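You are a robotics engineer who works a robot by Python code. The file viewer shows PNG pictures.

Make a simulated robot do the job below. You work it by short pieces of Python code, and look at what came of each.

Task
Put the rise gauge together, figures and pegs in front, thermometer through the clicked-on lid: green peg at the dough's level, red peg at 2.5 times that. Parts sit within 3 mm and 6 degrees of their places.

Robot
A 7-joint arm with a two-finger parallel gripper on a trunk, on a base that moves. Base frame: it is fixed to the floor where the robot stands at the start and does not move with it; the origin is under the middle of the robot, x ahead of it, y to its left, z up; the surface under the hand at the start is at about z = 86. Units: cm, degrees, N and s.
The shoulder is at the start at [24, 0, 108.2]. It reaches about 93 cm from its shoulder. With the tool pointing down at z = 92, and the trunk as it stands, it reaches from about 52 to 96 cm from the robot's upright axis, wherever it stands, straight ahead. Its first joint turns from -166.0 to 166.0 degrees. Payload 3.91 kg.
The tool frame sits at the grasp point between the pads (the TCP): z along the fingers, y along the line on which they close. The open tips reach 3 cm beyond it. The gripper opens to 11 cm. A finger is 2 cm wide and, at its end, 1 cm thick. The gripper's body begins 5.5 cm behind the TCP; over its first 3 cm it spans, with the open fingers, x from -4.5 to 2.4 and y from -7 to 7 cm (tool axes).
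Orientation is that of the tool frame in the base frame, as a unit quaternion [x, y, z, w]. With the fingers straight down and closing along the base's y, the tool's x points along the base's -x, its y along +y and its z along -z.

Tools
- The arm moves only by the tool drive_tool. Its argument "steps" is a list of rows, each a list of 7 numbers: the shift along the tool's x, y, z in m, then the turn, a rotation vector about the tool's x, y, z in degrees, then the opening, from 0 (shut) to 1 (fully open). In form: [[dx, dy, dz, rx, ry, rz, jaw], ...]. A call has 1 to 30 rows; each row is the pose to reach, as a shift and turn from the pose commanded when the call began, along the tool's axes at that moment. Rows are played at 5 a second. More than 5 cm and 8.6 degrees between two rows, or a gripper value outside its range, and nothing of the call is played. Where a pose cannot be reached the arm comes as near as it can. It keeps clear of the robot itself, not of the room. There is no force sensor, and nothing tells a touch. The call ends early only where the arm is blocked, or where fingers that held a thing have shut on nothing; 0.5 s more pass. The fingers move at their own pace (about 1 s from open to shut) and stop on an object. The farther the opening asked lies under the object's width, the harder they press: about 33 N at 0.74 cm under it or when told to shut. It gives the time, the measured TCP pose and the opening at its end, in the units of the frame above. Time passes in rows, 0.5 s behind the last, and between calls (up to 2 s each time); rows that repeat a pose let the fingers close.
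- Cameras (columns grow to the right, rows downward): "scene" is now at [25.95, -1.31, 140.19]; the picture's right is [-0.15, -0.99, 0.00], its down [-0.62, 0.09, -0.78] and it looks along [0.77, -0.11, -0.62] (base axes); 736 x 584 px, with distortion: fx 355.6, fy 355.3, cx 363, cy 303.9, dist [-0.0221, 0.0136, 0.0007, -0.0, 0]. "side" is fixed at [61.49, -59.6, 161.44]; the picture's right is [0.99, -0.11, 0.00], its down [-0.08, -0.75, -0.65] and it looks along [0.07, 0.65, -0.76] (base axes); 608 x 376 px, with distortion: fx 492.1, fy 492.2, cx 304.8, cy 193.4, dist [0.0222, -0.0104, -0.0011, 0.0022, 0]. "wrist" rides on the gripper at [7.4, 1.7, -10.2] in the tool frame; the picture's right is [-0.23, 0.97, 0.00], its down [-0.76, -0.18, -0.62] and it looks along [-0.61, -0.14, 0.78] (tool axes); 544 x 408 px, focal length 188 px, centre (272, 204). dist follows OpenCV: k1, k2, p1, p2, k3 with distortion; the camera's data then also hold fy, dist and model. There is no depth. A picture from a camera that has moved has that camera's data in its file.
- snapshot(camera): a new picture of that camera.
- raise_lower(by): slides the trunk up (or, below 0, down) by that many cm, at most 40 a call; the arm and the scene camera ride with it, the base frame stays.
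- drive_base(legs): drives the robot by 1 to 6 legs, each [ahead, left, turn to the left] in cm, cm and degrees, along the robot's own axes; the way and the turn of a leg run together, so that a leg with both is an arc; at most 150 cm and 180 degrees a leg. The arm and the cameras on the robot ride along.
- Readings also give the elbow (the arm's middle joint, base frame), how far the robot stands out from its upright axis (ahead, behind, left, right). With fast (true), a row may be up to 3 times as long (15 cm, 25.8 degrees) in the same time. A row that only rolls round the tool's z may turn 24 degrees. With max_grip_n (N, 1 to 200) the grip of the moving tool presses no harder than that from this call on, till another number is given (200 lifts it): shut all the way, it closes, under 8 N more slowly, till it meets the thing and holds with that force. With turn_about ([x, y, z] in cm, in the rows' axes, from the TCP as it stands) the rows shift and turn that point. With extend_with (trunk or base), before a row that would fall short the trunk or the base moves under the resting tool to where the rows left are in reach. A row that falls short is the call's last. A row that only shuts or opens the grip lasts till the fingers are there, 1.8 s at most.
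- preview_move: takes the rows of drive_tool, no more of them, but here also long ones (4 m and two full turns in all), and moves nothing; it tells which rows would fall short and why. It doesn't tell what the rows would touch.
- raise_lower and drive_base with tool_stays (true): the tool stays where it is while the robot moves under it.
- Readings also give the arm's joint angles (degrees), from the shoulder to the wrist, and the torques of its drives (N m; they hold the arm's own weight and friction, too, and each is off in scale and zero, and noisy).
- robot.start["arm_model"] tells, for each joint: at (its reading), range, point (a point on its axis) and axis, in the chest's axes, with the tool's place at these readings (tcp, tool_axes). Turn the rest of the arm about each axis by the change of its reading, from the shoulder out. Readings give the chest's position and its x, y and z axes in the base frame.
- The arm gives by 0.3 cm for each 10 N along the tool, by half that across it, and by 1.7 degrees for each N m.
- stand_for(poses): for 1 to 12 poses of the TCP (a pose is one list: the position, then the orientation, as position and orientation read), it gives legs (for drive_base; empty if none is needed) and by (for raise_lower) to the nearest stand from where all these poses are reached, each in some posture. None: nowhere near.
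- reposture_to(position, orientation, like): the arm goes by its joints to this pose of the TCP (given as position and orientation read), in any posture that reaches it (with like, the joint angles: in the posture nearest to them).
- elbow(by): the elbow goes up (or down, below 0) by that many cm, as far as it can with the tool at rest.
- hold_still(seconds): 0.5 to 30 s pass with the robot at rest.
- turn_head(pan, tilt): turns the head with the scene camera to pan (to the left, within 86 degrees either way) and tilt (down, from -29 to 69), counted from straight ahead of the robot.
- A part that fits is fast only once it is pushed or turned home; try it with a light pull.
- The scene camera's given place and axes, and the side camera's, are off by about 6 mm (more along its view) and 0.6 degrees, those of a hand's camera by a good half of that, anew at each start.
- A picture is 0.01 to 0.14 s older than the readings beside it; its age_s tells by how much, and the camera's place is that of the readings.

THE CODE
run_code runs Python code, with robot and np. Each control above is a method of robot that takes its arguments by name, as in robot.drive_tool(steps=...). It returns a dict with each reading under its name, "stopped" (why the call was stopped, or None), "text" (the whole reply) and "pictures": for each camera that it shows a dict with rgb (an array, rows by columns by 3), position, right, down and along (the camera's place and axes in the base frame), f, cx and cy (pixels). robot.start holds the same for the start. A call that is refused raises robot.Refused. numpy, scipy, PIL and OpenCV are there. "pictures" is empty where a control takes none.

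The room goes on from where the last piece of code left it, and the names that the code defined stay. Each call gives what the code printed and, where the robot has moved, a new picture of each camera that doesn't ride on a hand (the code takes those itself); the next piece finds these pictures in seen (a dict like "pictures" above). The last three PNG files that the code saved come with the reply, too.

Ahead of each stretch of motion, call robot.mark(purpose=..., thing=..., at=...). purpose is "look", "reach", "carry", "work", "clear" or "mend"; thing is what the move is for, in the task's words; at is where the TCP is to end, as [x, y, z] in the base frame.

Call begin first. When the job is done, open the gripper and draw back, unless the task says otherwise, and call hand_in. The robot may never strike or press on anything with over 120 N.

Request:
begin()

```text
The code runs in /workdir/runs/start0.
time_s: 0.0
position: [55.47, 2.97, 116.89]
orientation: [0.0, 1.0, 0.0, 0.001]
opening: 11.01
joint angles: [-74.0, 112.9, 52.8, 118.4, 50.5, 107.7, 121.4]
joint torques: [-0.61, 11.01, -6.75, -4.78, -0.02, 0.06, 0.0]
elbow: [35.52, 30.21, 124.39]
trunk travel left (down, up): [-59.7, 8.5]
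robot x, y, heading: [0.12, -0.21, -0.3]
stands out: [60.4, 34.0, 37.4, 34.0]
chest position: [13.9, -0.16, 108.21]
chest axes: [[1.0, 0.0, 0.0], [0.0, 1.0, 0.0], [0.0, 0.0, 1.0]]
head pan, tilt: [-8.3, 38.6]
at 0 s; pictures: scene, side
```

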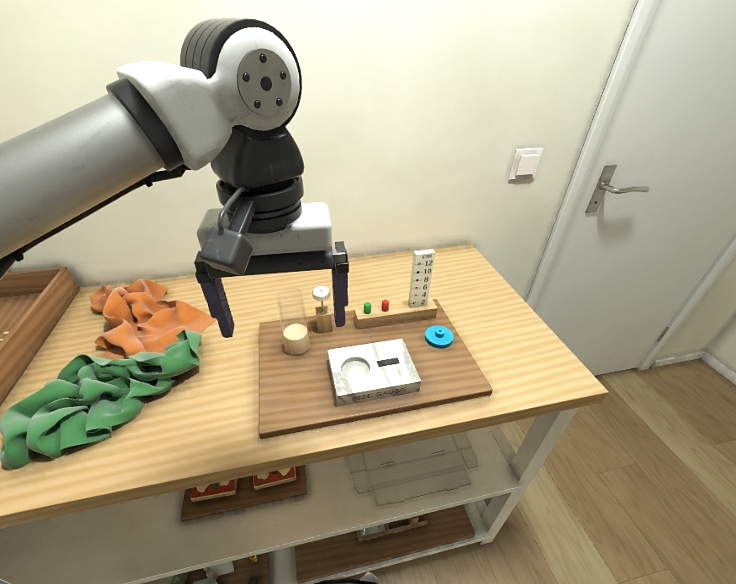

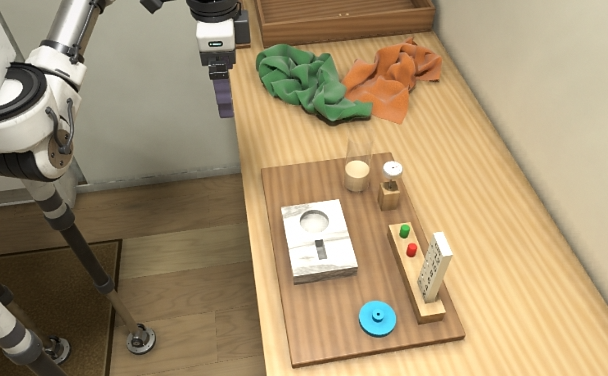

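```python
import cv2, PIL.Image as I
print(robot.start.keys())
print(robot.start['arm_model'])
for k,v in robot.start['pictures'].items():
    print(k,{a:b for a,b in v.items() if a!='rgb'})
def crop(p,box,s,name):
    im=I.fromarray(p['rgb'] if isinstance(p,dict) else p).crop(box)
    im=im.resize((im.width*s,im.height*s),I.BICUBIC); im.save(name)
S0=robot.start['pictures']['scene'];D0=robot.start['pictures']['side']
crop(S0,(250,230,510,440),5,'a.png')
crop(D0,(250,125,480,375),5,'b.png')
r=robot.snapshot(camera='wrist');W0=r['pictures']['wrist']
print({a:b for a,b in W0.items() if a!='rgb'})
crop(W0,(0,0,544,408),2,'c.png')
```

```text
dict_keys(['stopped', 'text', 'time_s', 'position', 'orientation', 'opening', 'joint angles', 'joint torques', 'elbow', 'trunk travel left (down, up)', 'robot x, y, heading', 'stands out', 'chest position', 'chest axes', 'head pan, tilt', 'pictures', 'arm_model'])
{'at': [-73.95, 112.87, 52.85, 118.4, 50.5, 107.66, 121.38], 'range': [[-164.0, 164.0], [-66.0, 124.0], [-147.0, 147.0], [2.0, 147.0], [-164.0, 164.0], [-115.0, 115.0], [-172.0, 172.0]], 'point': [[10.0, 0.0, 10.0], [10.0, 0.0, 0.0], [12.75, 9.56, 4.2], [21.64, 30.31, 15.95], [29.32, 22.94, 21.6], [41.45, 3.02, 29.06], [41.46, 3.02, 22.06]], 'axis': [[0.0, 0.0, -1.0], [0.961, -0.2764, 0.0], [0.2547, 0.8855, 0.3886], [0.666, 0.1307, -0.7344], [0.4956, -0.8134, 0.3047], [0.8538, 0.5206, 0.001], [0.0016, -0.0007, -1.0]], 'slides': [False, False, False, False, False, False, False], 'tcp': [41.48, 3.01, 8.56], 'tool_axes': [[-1.0, 0.0001, -0.0016], [0.0001, 1.0, -0.0007], [0.0016, -0.0007, -1.0]]}
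scene {'position': array([ 25.95,  -1.31, 140.19]), 'right': array([-0.1451, -0.9894,  0.    ]), 'down': array([-0.6174,  0.0906, -0.7814]), 'along': array([ 0.7731, -0.1134, -0.6241]), 'f': 355.6, 'cx': 363.0, 'cy': 303.9, 'fy': 355.3, 'dist': array([-0.0221,  0.0136,  0.0007, -0.    ,  0.    ]), 'model': 'radial', 'age_s': 0.022}
wrist {'position': array([ 48.03,   4.69, 126.98]), 'right': array([ 2.283e-01,  9.736e-01, -5.000e-04]), 'down': array([ 0.7606, -0.1781,  0.6243]), 'along': array([ 0.6077, -0.1429, -0.7811]), 'f': 188.3, 'cx': 272.0, 'cy': 204.0, 'age_s': 0.032}
side {'position': array([ 61.49, -59.6 , 161.44]), 'right': array([ 0.9943, -0.1067,  0.    ]), 'down': array([-0.081 , -0.7543, -0.6515]), 'along': array([ 0.0695,  0.6478, -0.7587]), 'f': 492.1, 'cx': 304.8, 'cy': 193.4, 'fy': 492.2, 'dist': array([ 0.0222, -0.0104, -0.0011,  0.0022,  0.    ]), 'model': 'radial', 'age_s': 0.041}
{'position': array([ 48.03,   4.69, 126.98]), 'right': array([ 2.283e-01,  9.736e-01, -5.000e-04]), 'down': array([ 0.7606, -0.1781,  0.6243]), 'along': array([ 0.6077, -0.1429, -0.7811]), 'f': 188.3, 'cx': 272.0, 'cy': 204.0, 'age_s': 0.032}
at 0 s; pictures: a.png, b.png, c.png
```

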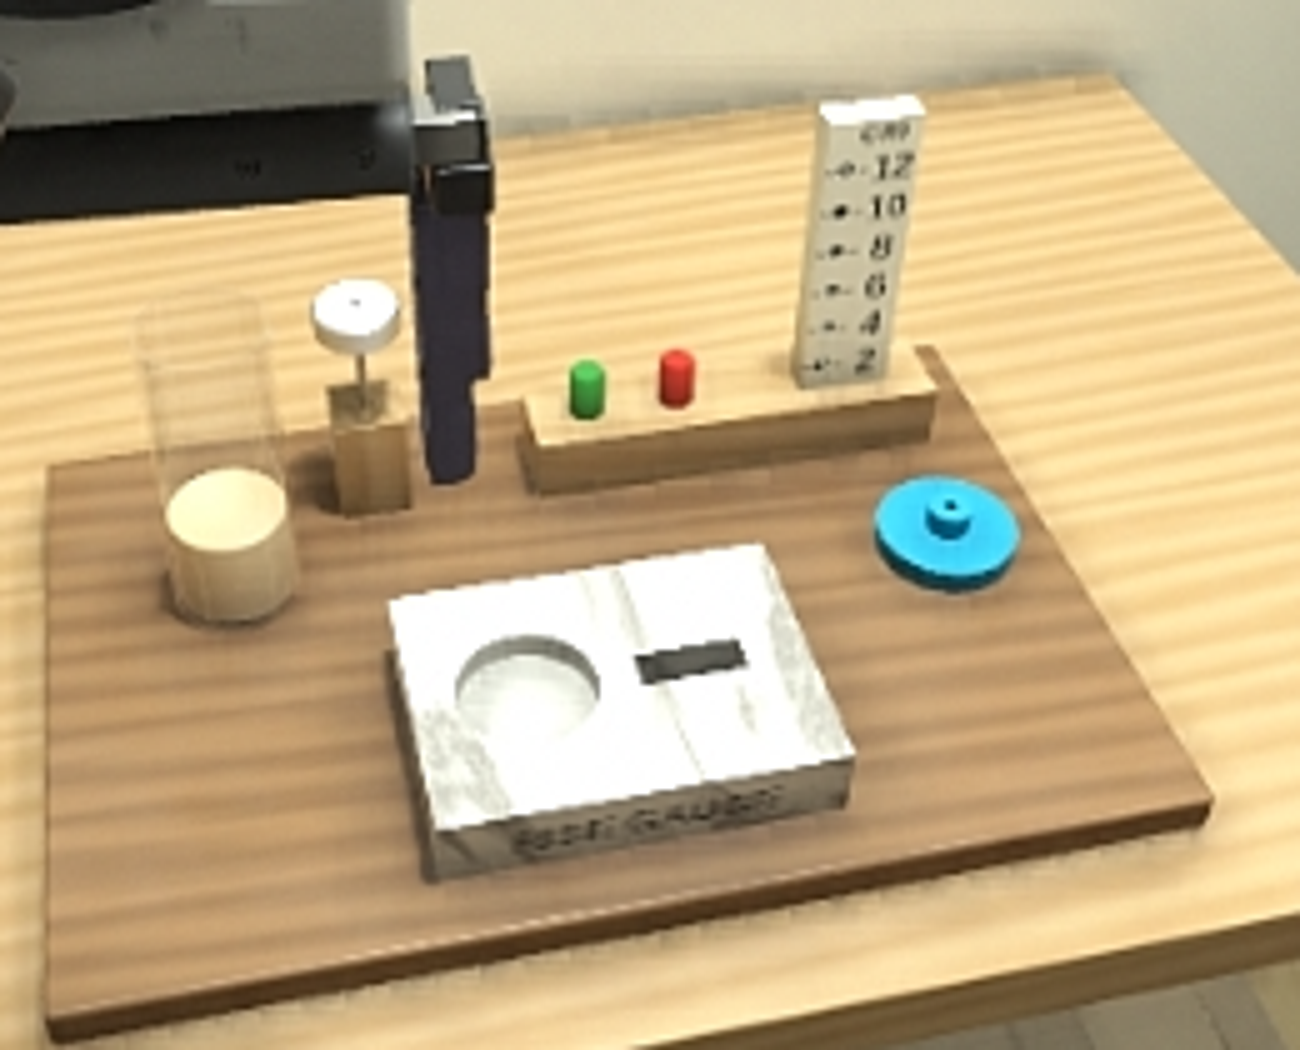

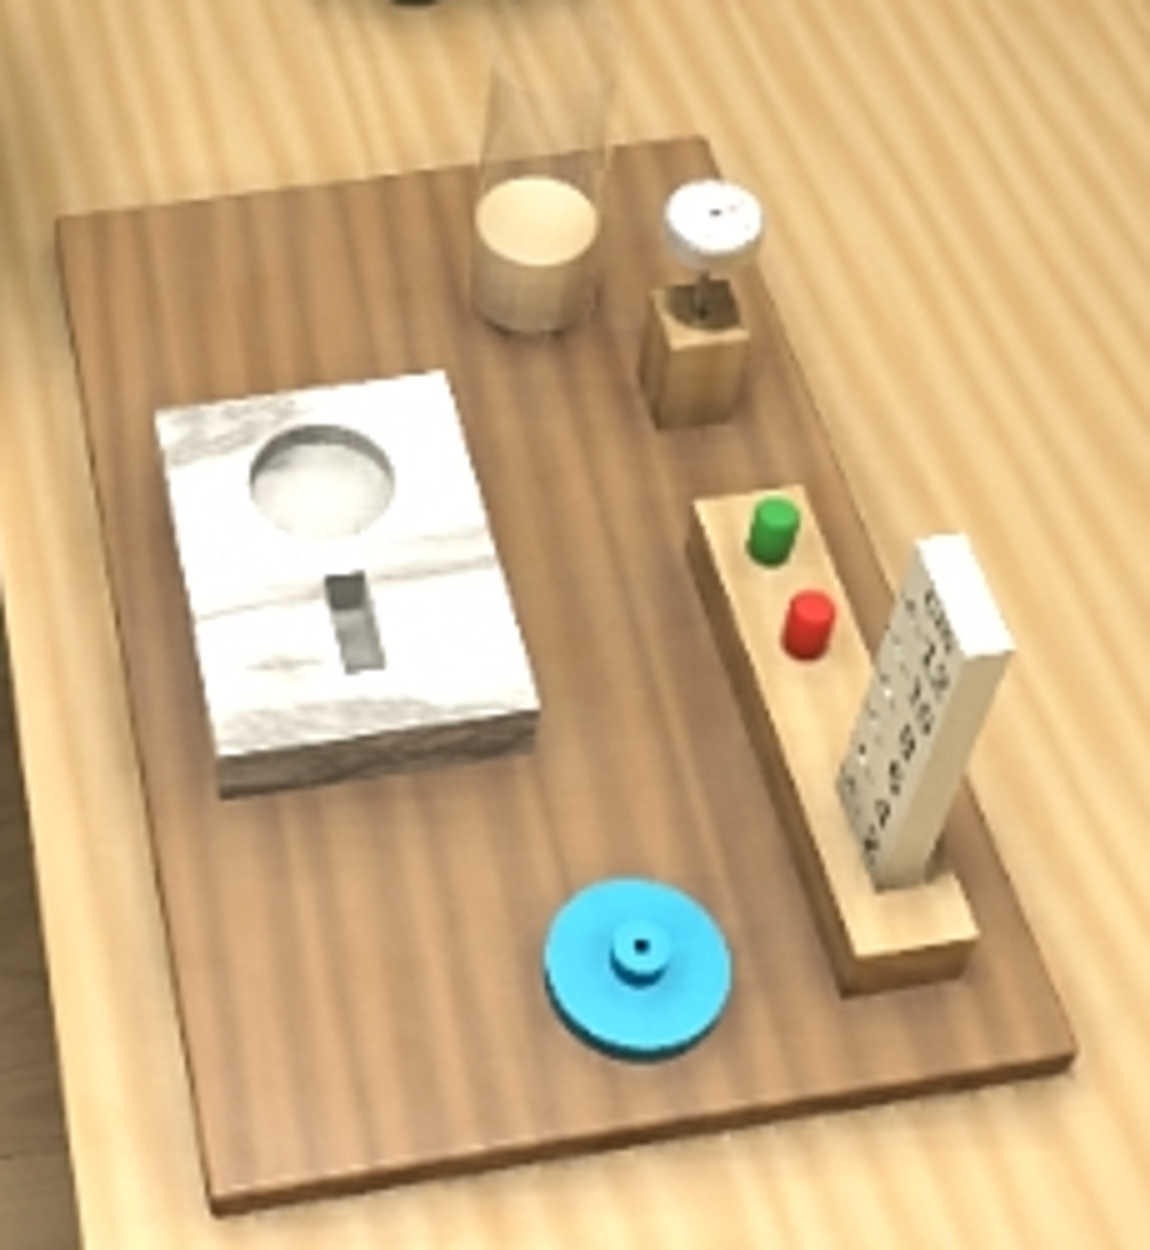

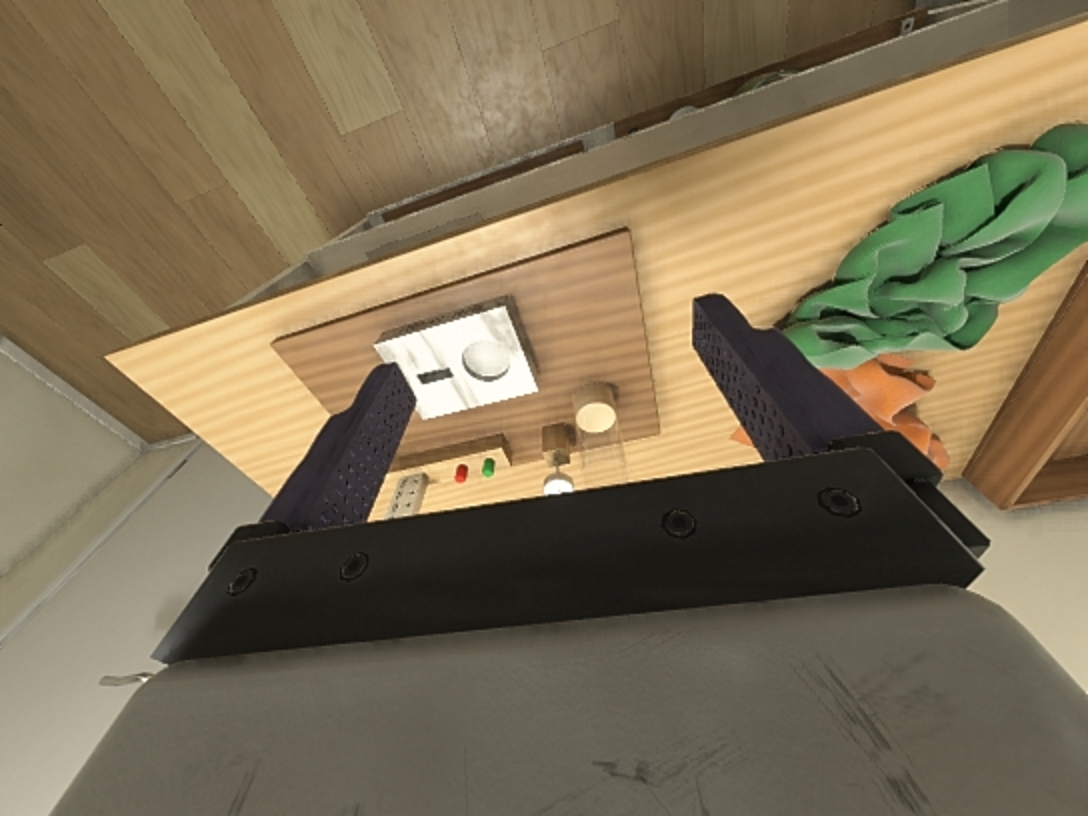

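```python
from scipy.spatial.transform import Rotation as Rot
from scipy.optimize import least_squares
from PIL import ImageDraw
def Kd(p):
    K=np.array([[p['f'],0,p['cx']],[0,p.get('fy',p['f']),p['cy']],[0,0,1.]])
    return K,np.array(p.get('dist',np.zeros(5)),float)
def Rc(p):
    M=np.array([p['right'],p['down'],p['along']],float).T
    u,s,vt=np.linalg.svd(M);return u@vt
def proj(p,X):
    X=np.atleast_2d(np.array(X,float));K,d=Kd(p)
    c=(X-p['position'])@Rc(p)
    x=c[:,0]/c[:,2];y=c[:,1]/c[:,2];r2=x*x+y*y
    k=1+d[0]*r2+d[1]*r2**2+d[4]*r2**3
    xd=x*k+2*d[2]*x*y+d[3]*(r2+2*x*x);yd=y*k+d[2]*(r2+2*y*y)+2*d[3]*x*y
    return np.c_[K[0,0]*xd+K[0,2],K[1,1]*yd+K[1,2]]
def ray(p,uv):
    K,d=Kd(p);n=cv2.undistortPoints(np.array([[uv]],float),K,d)[0,0]
    v=Rc(p)@np.array([n[0],n[1],1]);return v/np.linalg.norm(v)
def onz(p,uv,z):
    v=ray(p,uv);return p['position']+v*(z-p['position'][2])/v[2]
def tri(*obs):
    A=np.zeros((3,3));b=np.zeros(3)
    for p,uv in obs:
        v=ray(p,uv);M=np.eye(3)-np.outer(v,v);A+=M;b+=M@p['position']
    X=np.linalg.solve(A,b)
    return X,[float(np.linalg.norm(np.cross(X-p['position'],ray(p,uv)))) for p,uv in obs]
def zoom(p,box,s,name,pts=None,lines=None,step=10,gamma=1):
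    a=p['rgb'] if isinstance(p,dict) else p
    if gamma!=1: a=(255*(a/255.)**gamma).astype(np.uint8)
    im=I.fromarray(a).crop(box);im=im.resize((im.width*s,im.height*s),I.BICUBIC)
    d=ImageDraw.Draw(im)
    f=lambda u,v:((u-box[0]+.5)*s,(v-box[1]+.5)*s)
    for u in range((box[0]//step+1)*step,box[2],step):
        x,_=f(u,0);d.line([(x,0),(x,8)],fill='red');d.text((x+2,8),str(u),fill='red')
    for v in range((box[1]//step+1)*step,box[3],step):
        _,y=f(0,v);d.line([(0,y),(8,y)],fill='red');d.text((10,y-5),str(v),fill='red')
    if pts is not None:
        for u,v in pts:
            x,y=f(u,v);d.ellipse([x-1.5,y-1.5,x+1.5,y+1.5],fill='magenta')
    if lines is not None:
        for L in lines: d.line([f(u,v) for u,v in L],fill='magenta',width=1)
    im.save(name)
def uz(box,s,x,y): return (box[0]+x/s-.5,box[1]+y/s-.5)
np.set_printoptions(precision=2,suppress=True,linewidth=150)
a=lambda x,y:uz((250,230),5,x,y);b=lambda x,y:uz((250,125),5,x,y)
F={'baseFL':(a(437,830),b(156,411)),'baseFR':(a(856,754),b(218,757)),'baseBR':(a(762,544),b(540,707)),'baseBL':(a(389,603),b(443,371)),
'boardFL':(a(47,1020),b(55,218)),'boardFR':(a(1214,797),b(212,1197)),'boardBR':(a(932,345),b(1077,1049)),'boardBL':(a(48,466),b(705,136)),
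'lidhole':(a(951,506),b(642,946)),'thermo':(a(355,302),b(715,212)),'green':(a(587,370),b(777,513)),'red':(a(677,359),b(813,607)),
'scTFL':(a(826,120),b(918,541)),'scTFR':(a(926,113),b(967,657)),'scTBR':(a(917,96),b(1013,651)),'scTBL':(a(820,102),b(962,535)),
'slotFL':(a(642,686),b(325,575)),'slotFR':(a(748,668),b(346,675)),'slotBR':(a(739,638),b(386,669)),'slotBL':(a(635,655),b(364,571)),
'recess':(a(527,689),b(322,482)),'dough':(a(226,509),b(536,221)),
'rackFL':(a(538,447),b(694,501)),'rackFR':(a(939,390),b(853,957)),'rackBL':(a(523,396),b(803,486))}
for k,(u,v) in F.items():
    X,e=tri((S0,u),(D0,v));print(k,X,np.round(e[0],2),proj(W0,X)[0]*2+1)
zoom(S0,(400,240,450,315),16,'a.png')
zoom(S0,(268,278,345,360),14,'b.png')
zoom(D0,(335,120,410,215),12,'c.png')
```

```text
baseFL [63.14 -2.31 91.08] 0.05 [512.02 313.72]
baseFR [ 64.13 -17.11  91.09] 0.04 [383.74 351.23]
baseBR [ 75.   -16.28  90.98] 0.0 [432.11 423.06]
baseBL [73.97 -1.44 90.98] 0.04 [544.76 395.05]
boardFL [59.84 10.81 88.01] 0.07 [633.89 240.53]
boardFR [ 62.68 -30.46  87.98] 0.07 [283.21 350.09]
boardBR [ 90.23 -28.51  87.84] 0.07 [404.97 492.85]
boardBL [87.57 12.93 87.81] 0.01 [665.28 438.24]
lidhole [ 76.82 -24.78  90.16] 0.04 [380.12 440.04]
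thermo [83.36 -1.23 98.36] 0.03 [564.53 493.82]
green [ 84.12 -10.72  93.18] 0.06 [494.75 476.77]
red [ 84.39 -14.65  93.12] 0.05 [467.85 482.14]
scTFL [ 84.17 -20.14 104.5 ] 0.13 [405.88 565.26]
scTFR [ 84.36 -24.19 104.45] 0.03 [374.65 569.87]
scTBR [ 85.62 -24.19 104.52] 0.01 [379.83 575.76]
scTBL [ 85.39 -20.19 104.63] 0.09 [409.94 571.73]
slotFL [ 68.45 -10.24  91.01] 0.05 [457.95 371.36]
slotFR [ 68.73 -14.3   90.94] 0.02 [425.85 379.71]
slotBR [ 70.1  -14.27  91.06] 0.04 [430.73 389.75]
slotBL [ 69.84 -10.25  91.11] 0.02 [462.15 381.76]
recess [68.87 -6.12 91.  ] 0.0 [493.85 367.31]
dough [78.46  4.51 92.46] 0.03 [601.23 422.42]
rackFL [82.03 -8.31 90.97] 0.05 [508.73 451.35]
rackFR [ 83.11 -26.19  91.03] 0.11 [390.75 477.14]
rackBL [86.01 -8.06 90.73] 0.13 [518.63 469.31]
at 0 s; pictures: a.png, b.png, c.png
```

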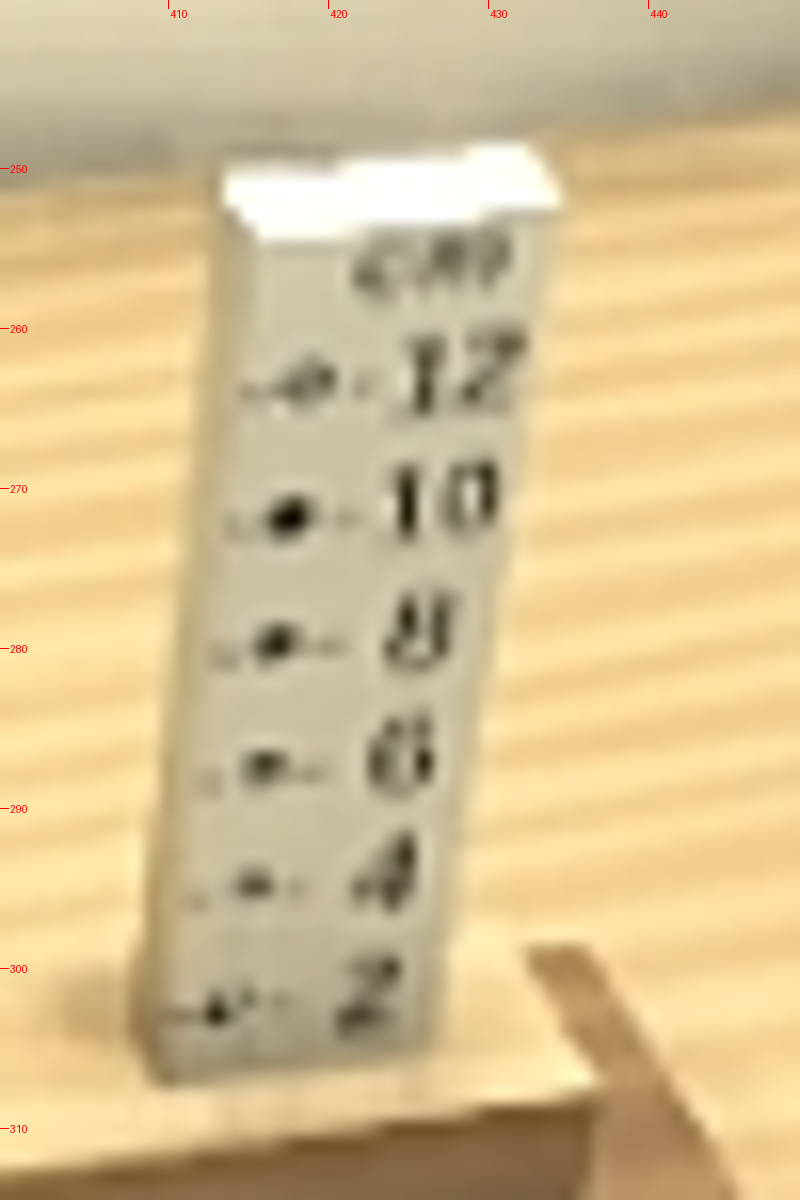

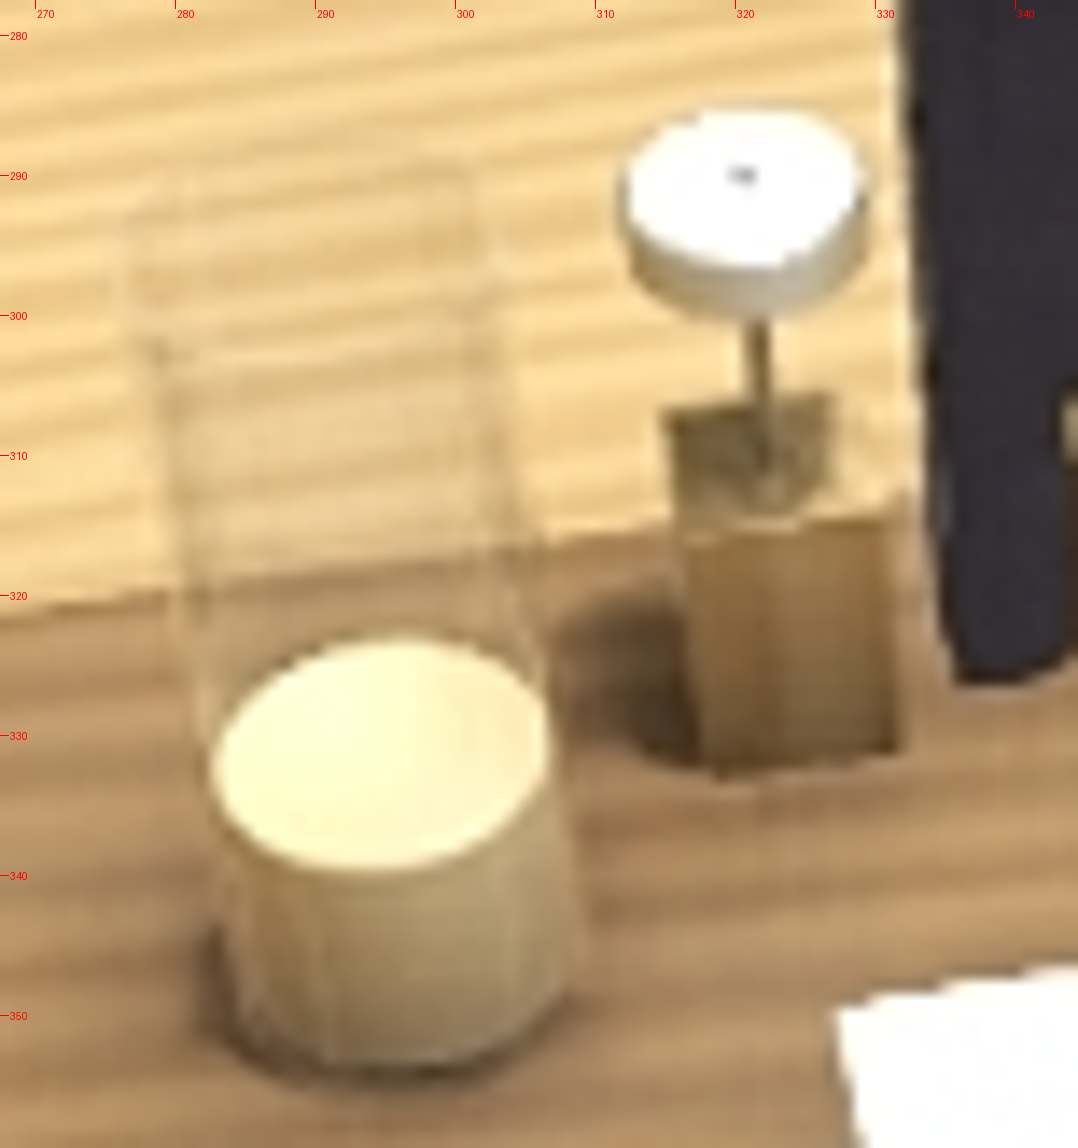

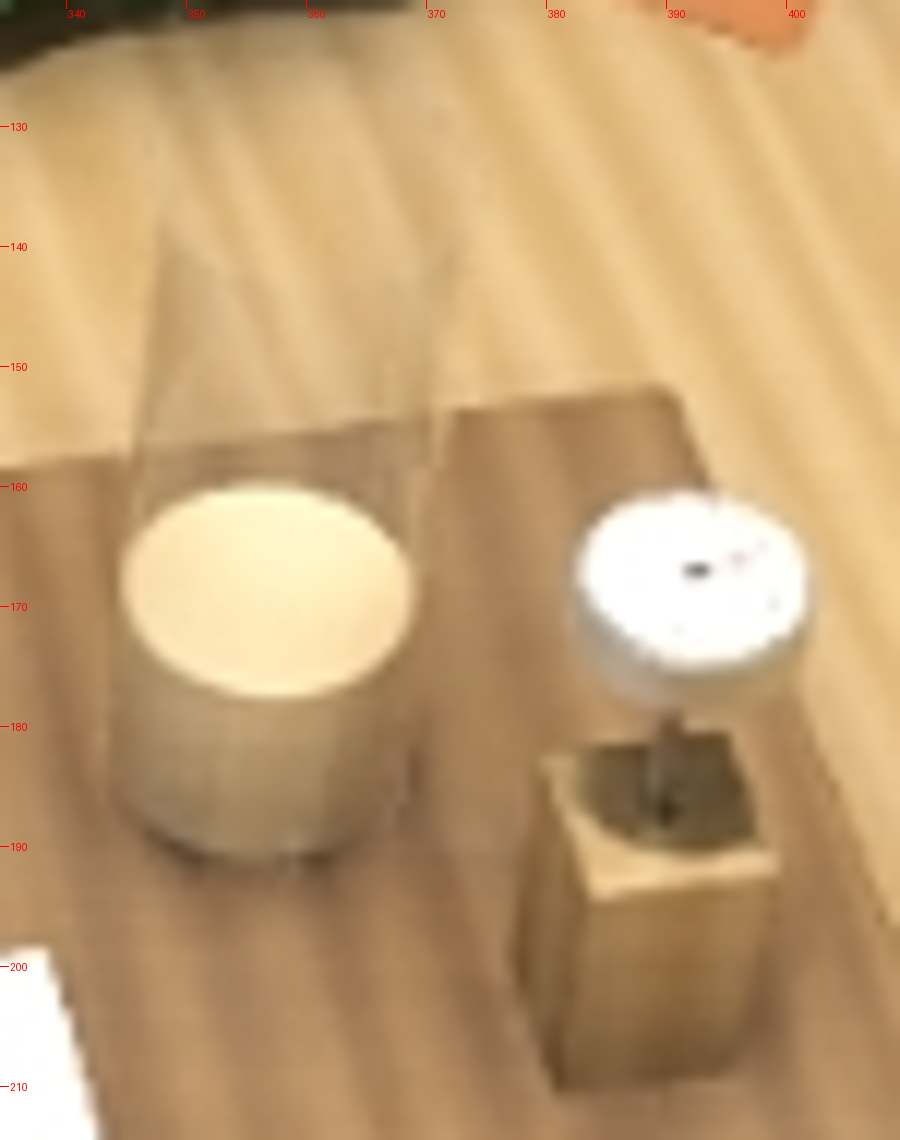

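```python
P0=np.array(robot.start['position']);Q0=Rot.from_quat(robot.start['orientation'])
print(repr(robot.start['position']),repr(robot.start['orientation']), r['text'])
tips=np.array([[x,y,3] for x in(-1,1) for y in(-5.5,5.5,-6.5,6.5)])
T=P0+Q0.apply(tips)
zoom(S0,(185,235,365,350),7,'a.png',pts=proj(S0,T))
zoom(D0,(190,40,260,130),12,'b.png',pts=proj(D0,T))
zoom(W0,(125,100,405,270),5,'c.png',pts=proj(W0,T))
```

```text
[55.47, 2.97, 116.89] [0.0, 1.0, 0.0, 0.001] taken
at 0 s; pictures: a.png, b.png, c.png
```

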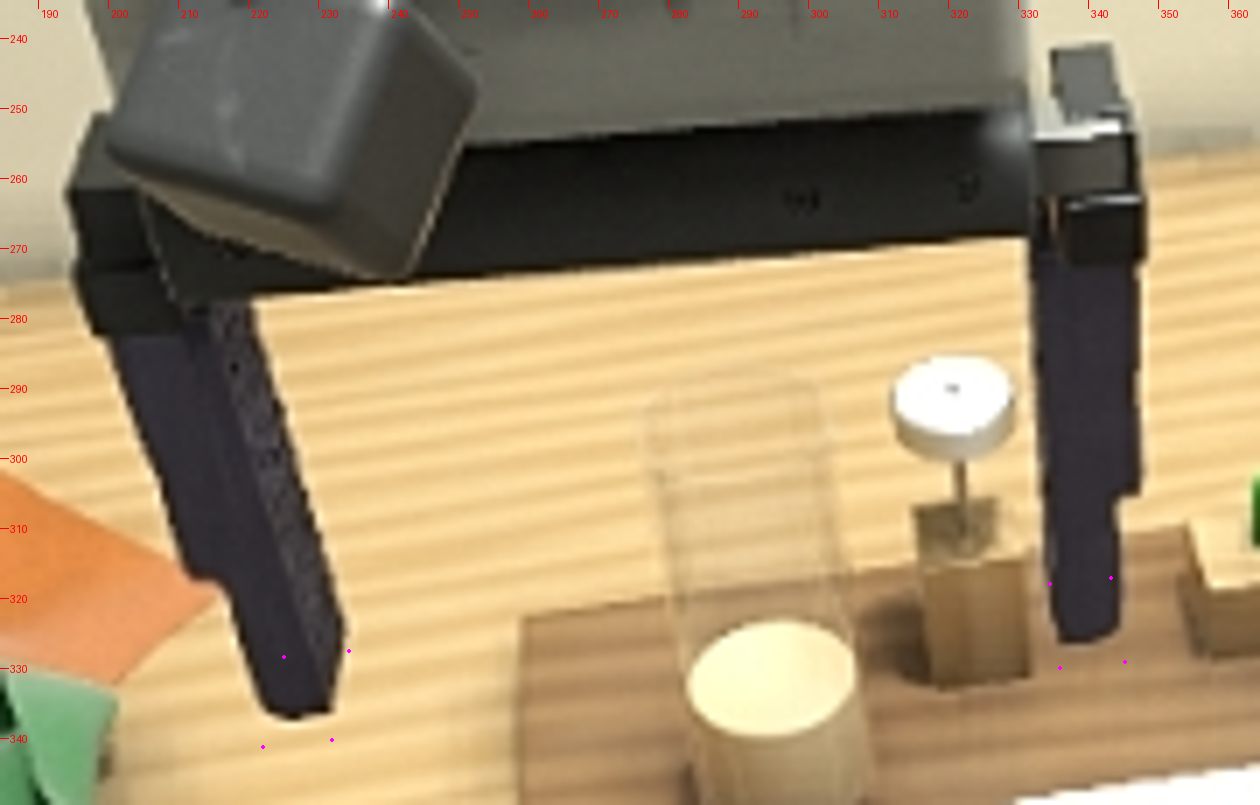

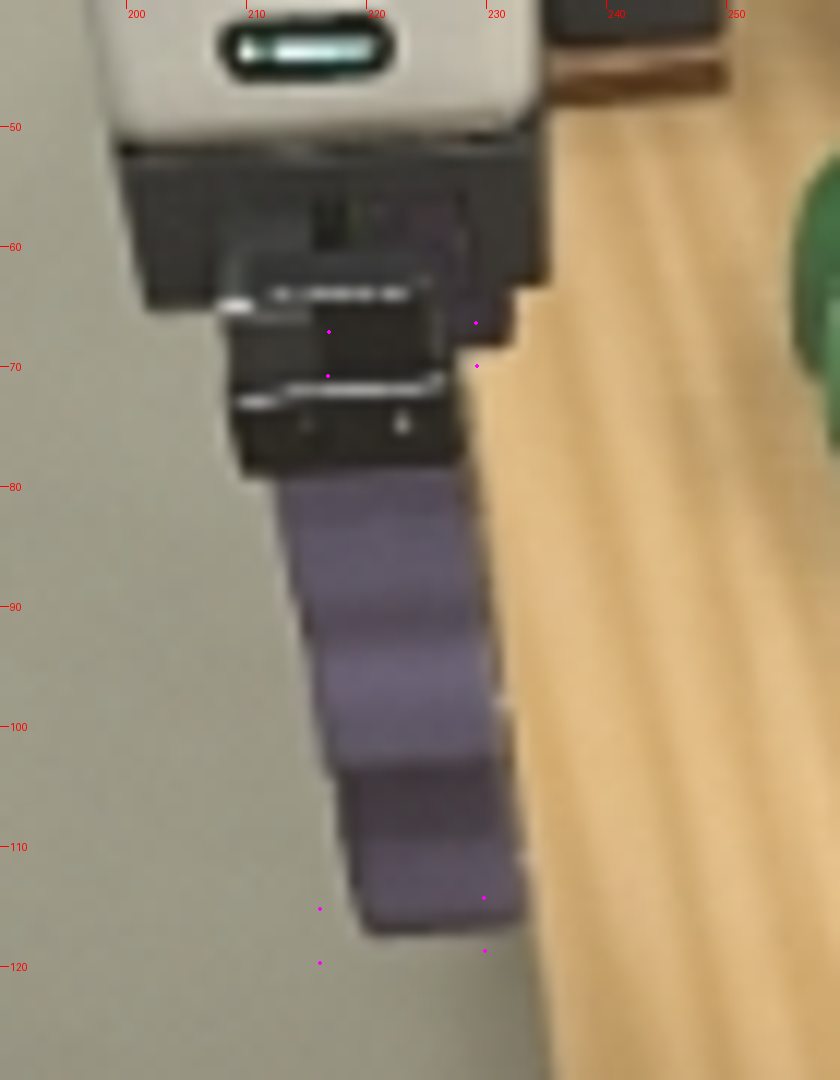

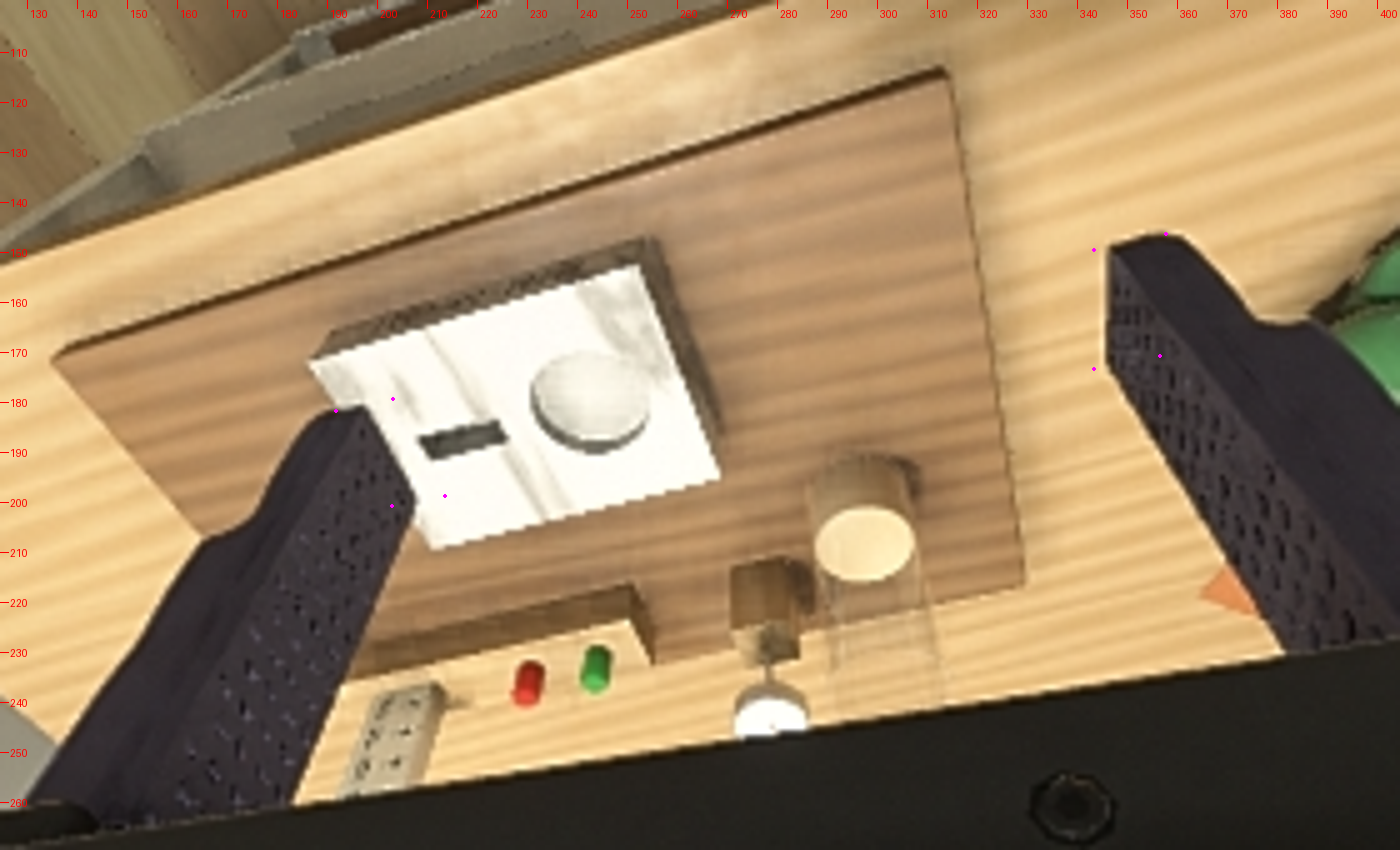

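```python
from scipy.spatial.transform import Slerp
RD=Rot.from_quat([0,1,0,0])
def ori(yaw=0,pitch=0):  # pitch>0: fingers point forward
    return Rot.from_euler('z',yaw,degrees=True)*Rot.from_euler('y',-pitch,degrees=True)*RD
CMD={'p':P0.copy(),'R':Q0,'j':11.0}
LOG=[];LAST={'r':robot.start}
def plan(wps,v=3.0,w=7.0,blend=0.0,ease=True):
    # wps: list of (pos, Rot or None, opening cm or None)
    Ps=[CMD['p']];Rs=[CMD['R']];Js=[CMD['j']]
    for p,R,j in wps:
        Ps.append(Ps[-1] if p is None else np.array(p,float));Rs.append(Rs[-1] if R is None else R);Js.append(Js[-1] if j is None else j)
    L=[max(np.linalg.norm(Ps[i+1]-Ps[i])/v,np.degrees((Rs[i].inv()*Rs[i+1]).magnitude())/w,1e-3) for i in range(len(wps))]
    s=np.r_[0,np.cumsum(L)];tot=s[-1]
    n=int(np.ceil(tot+(1.3 if ease and tot>1.2 else 0)-1e-6));n=max(n,1)
    wt=np.ones(n)
    if ease and n>=3:
        wt[0]=.55;wt[-1]=.4
        if n>=4: wt[-2]=.8
    t=np.cumsum(wt)/wt.sum()*tot;t[-1]=tot
    sl=Slerp(s,Rot.concatenate(Rs));Ps=np.array(Ps)
    f=lambda x:np.array([np.interp(x,s,Ps[:,k]) for k in range(3)]).T
    out=[]
    for x in t:
        h=min(blend,x,tot-x)
        p=f(np.linspace(x-h,x+h,11)).mean(0)
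        out.append((p,sl(min(x,tot)),float(np.interp(x,s,Js))))
    return out
def rows(poses):
    Ri=CMD['R'].inv()
    return [[*map(float,Ri.apply(p-CMD['p'])/100),*map(float,(Ri*R).as_rotvec(degrees=True)),float(np.clip(j/11,0,1))] for p,R,j in poses]
def play(poses,**kw):
    r=robot.drive_tool(steps=rows(poses),**kw)
    CMD.update(p=poses[-1][0].copy(),R=poses[-1][1],j=poses[-1][2]);LAST['r']=r
    dp=np.array(r['position'])-CMD['p'];dr=(Rot.from_quat(r['orientation'])*CMD['R'].inv()).as_rotvec(degrees=True)
    LOG.append((dict(CMD),{k:v for k,v in r.items() if k!='pictures'}))
    print('t',r['time_s'],'stopped',r['stopped'],'pos',r['position'],'err',dp,dr,'open',r['opening'],'\n   q',r['joint angles'],'tau',r['joint torques'],'chest',r['chest position'])
    if r['stopped']: print(r['text'])
    return r
def go(wps,v=3.0,w=7.0,blend=0.0,ease=True,**kw): return play(plan(wps,v,w,blend,ease),**kw)
V={}
def snap(name,cams=('wrist',)):
    for c in cams:
        p=robot.snapshot(camera=c)['pictures'][c];p['cam']=c
        p['cmd']=dict(CMD);p['tp']=np.array(LAST['r']['position']);p['tR']=Rot.from_quat(LAST['r']['orientation']);p['open']=LAST['r']['opening']
        V[{'wrist':'W','scene':'S','side':'D'}[c]+name]=p
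    return p
ALL=('scene','side','wrist')
snap('0',ALL)
robot.mark(purpose='reach',thing='jar of dough',at=[78.7,4.7,106.5])
go([([67.5,3.9,109.5],ori(2),10)]);snap('1',ALL)
go([([78.6,4.6,106.5],ori(3.9),8.5)]);snap('2',ALL)
for k in '012':
    p=V['W'+k];print(p['tR'].inv().apply(p['position']-p['tp']),(p['tR'].inv()*Rot.from_matrix(Rc(p))).as_rotvec(degrees=True),V['S'+k]['position'],V['S'+k]['along']*100)
zoom(V['W1'],(90,20,450,280),4,'a.png');zoom(V['W2'],(90,0,450,280),4,'b.png')
```

```text
t 1.8 stopped None pos [67.59, 3.87, 109.26] err [ 0.09 -0.03 -0.24] [-0.12  0.34  0.06] open 10.11 
   q [-62.4, 108.4, 70.7, 106.2, 66.0, 102.3, 128.5] tau [-0.85, 13.27, -9.05, -2.59, 0.08, -0.05, 0.0] chest [13.91, -0.16, 108.22]
t 3.5 stopped None pos [78.64, 4.49, 106.46] err [ 0.04 -0.11 -0.04] [-0.13  0.34 -0.  ] open 8.63 
   q [-49.2, 106.2, 79.8, 84.7, 74.2, 101.5, 137.7] tau [-0.59, 16.6, -9.08, -1.82, 0.1, -0.02, 0.02] chest [13.89, -0.16, 108.22]
[  7.42   1.72 -10.1 ] [-27.32 -34.56  98.8 ] [ 25.95  -1.31 140.19] [ 77.31 -11.34 -62.41]
[  7.43   1.82 -10.1 ] [-27.23 -34.67  98.8 ] [ 25.97  -1.31 140.19] [ 77.3  -11.34 -62.42]
[  7.51   1.76 -10.17] [-27.44 -34.46  98.83] [ 25.94  -1.3  140.2 ] [ 77.32 -11.34 -62.4 ]
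at 3 s; pictures: scene, side, a.png, b.png
```

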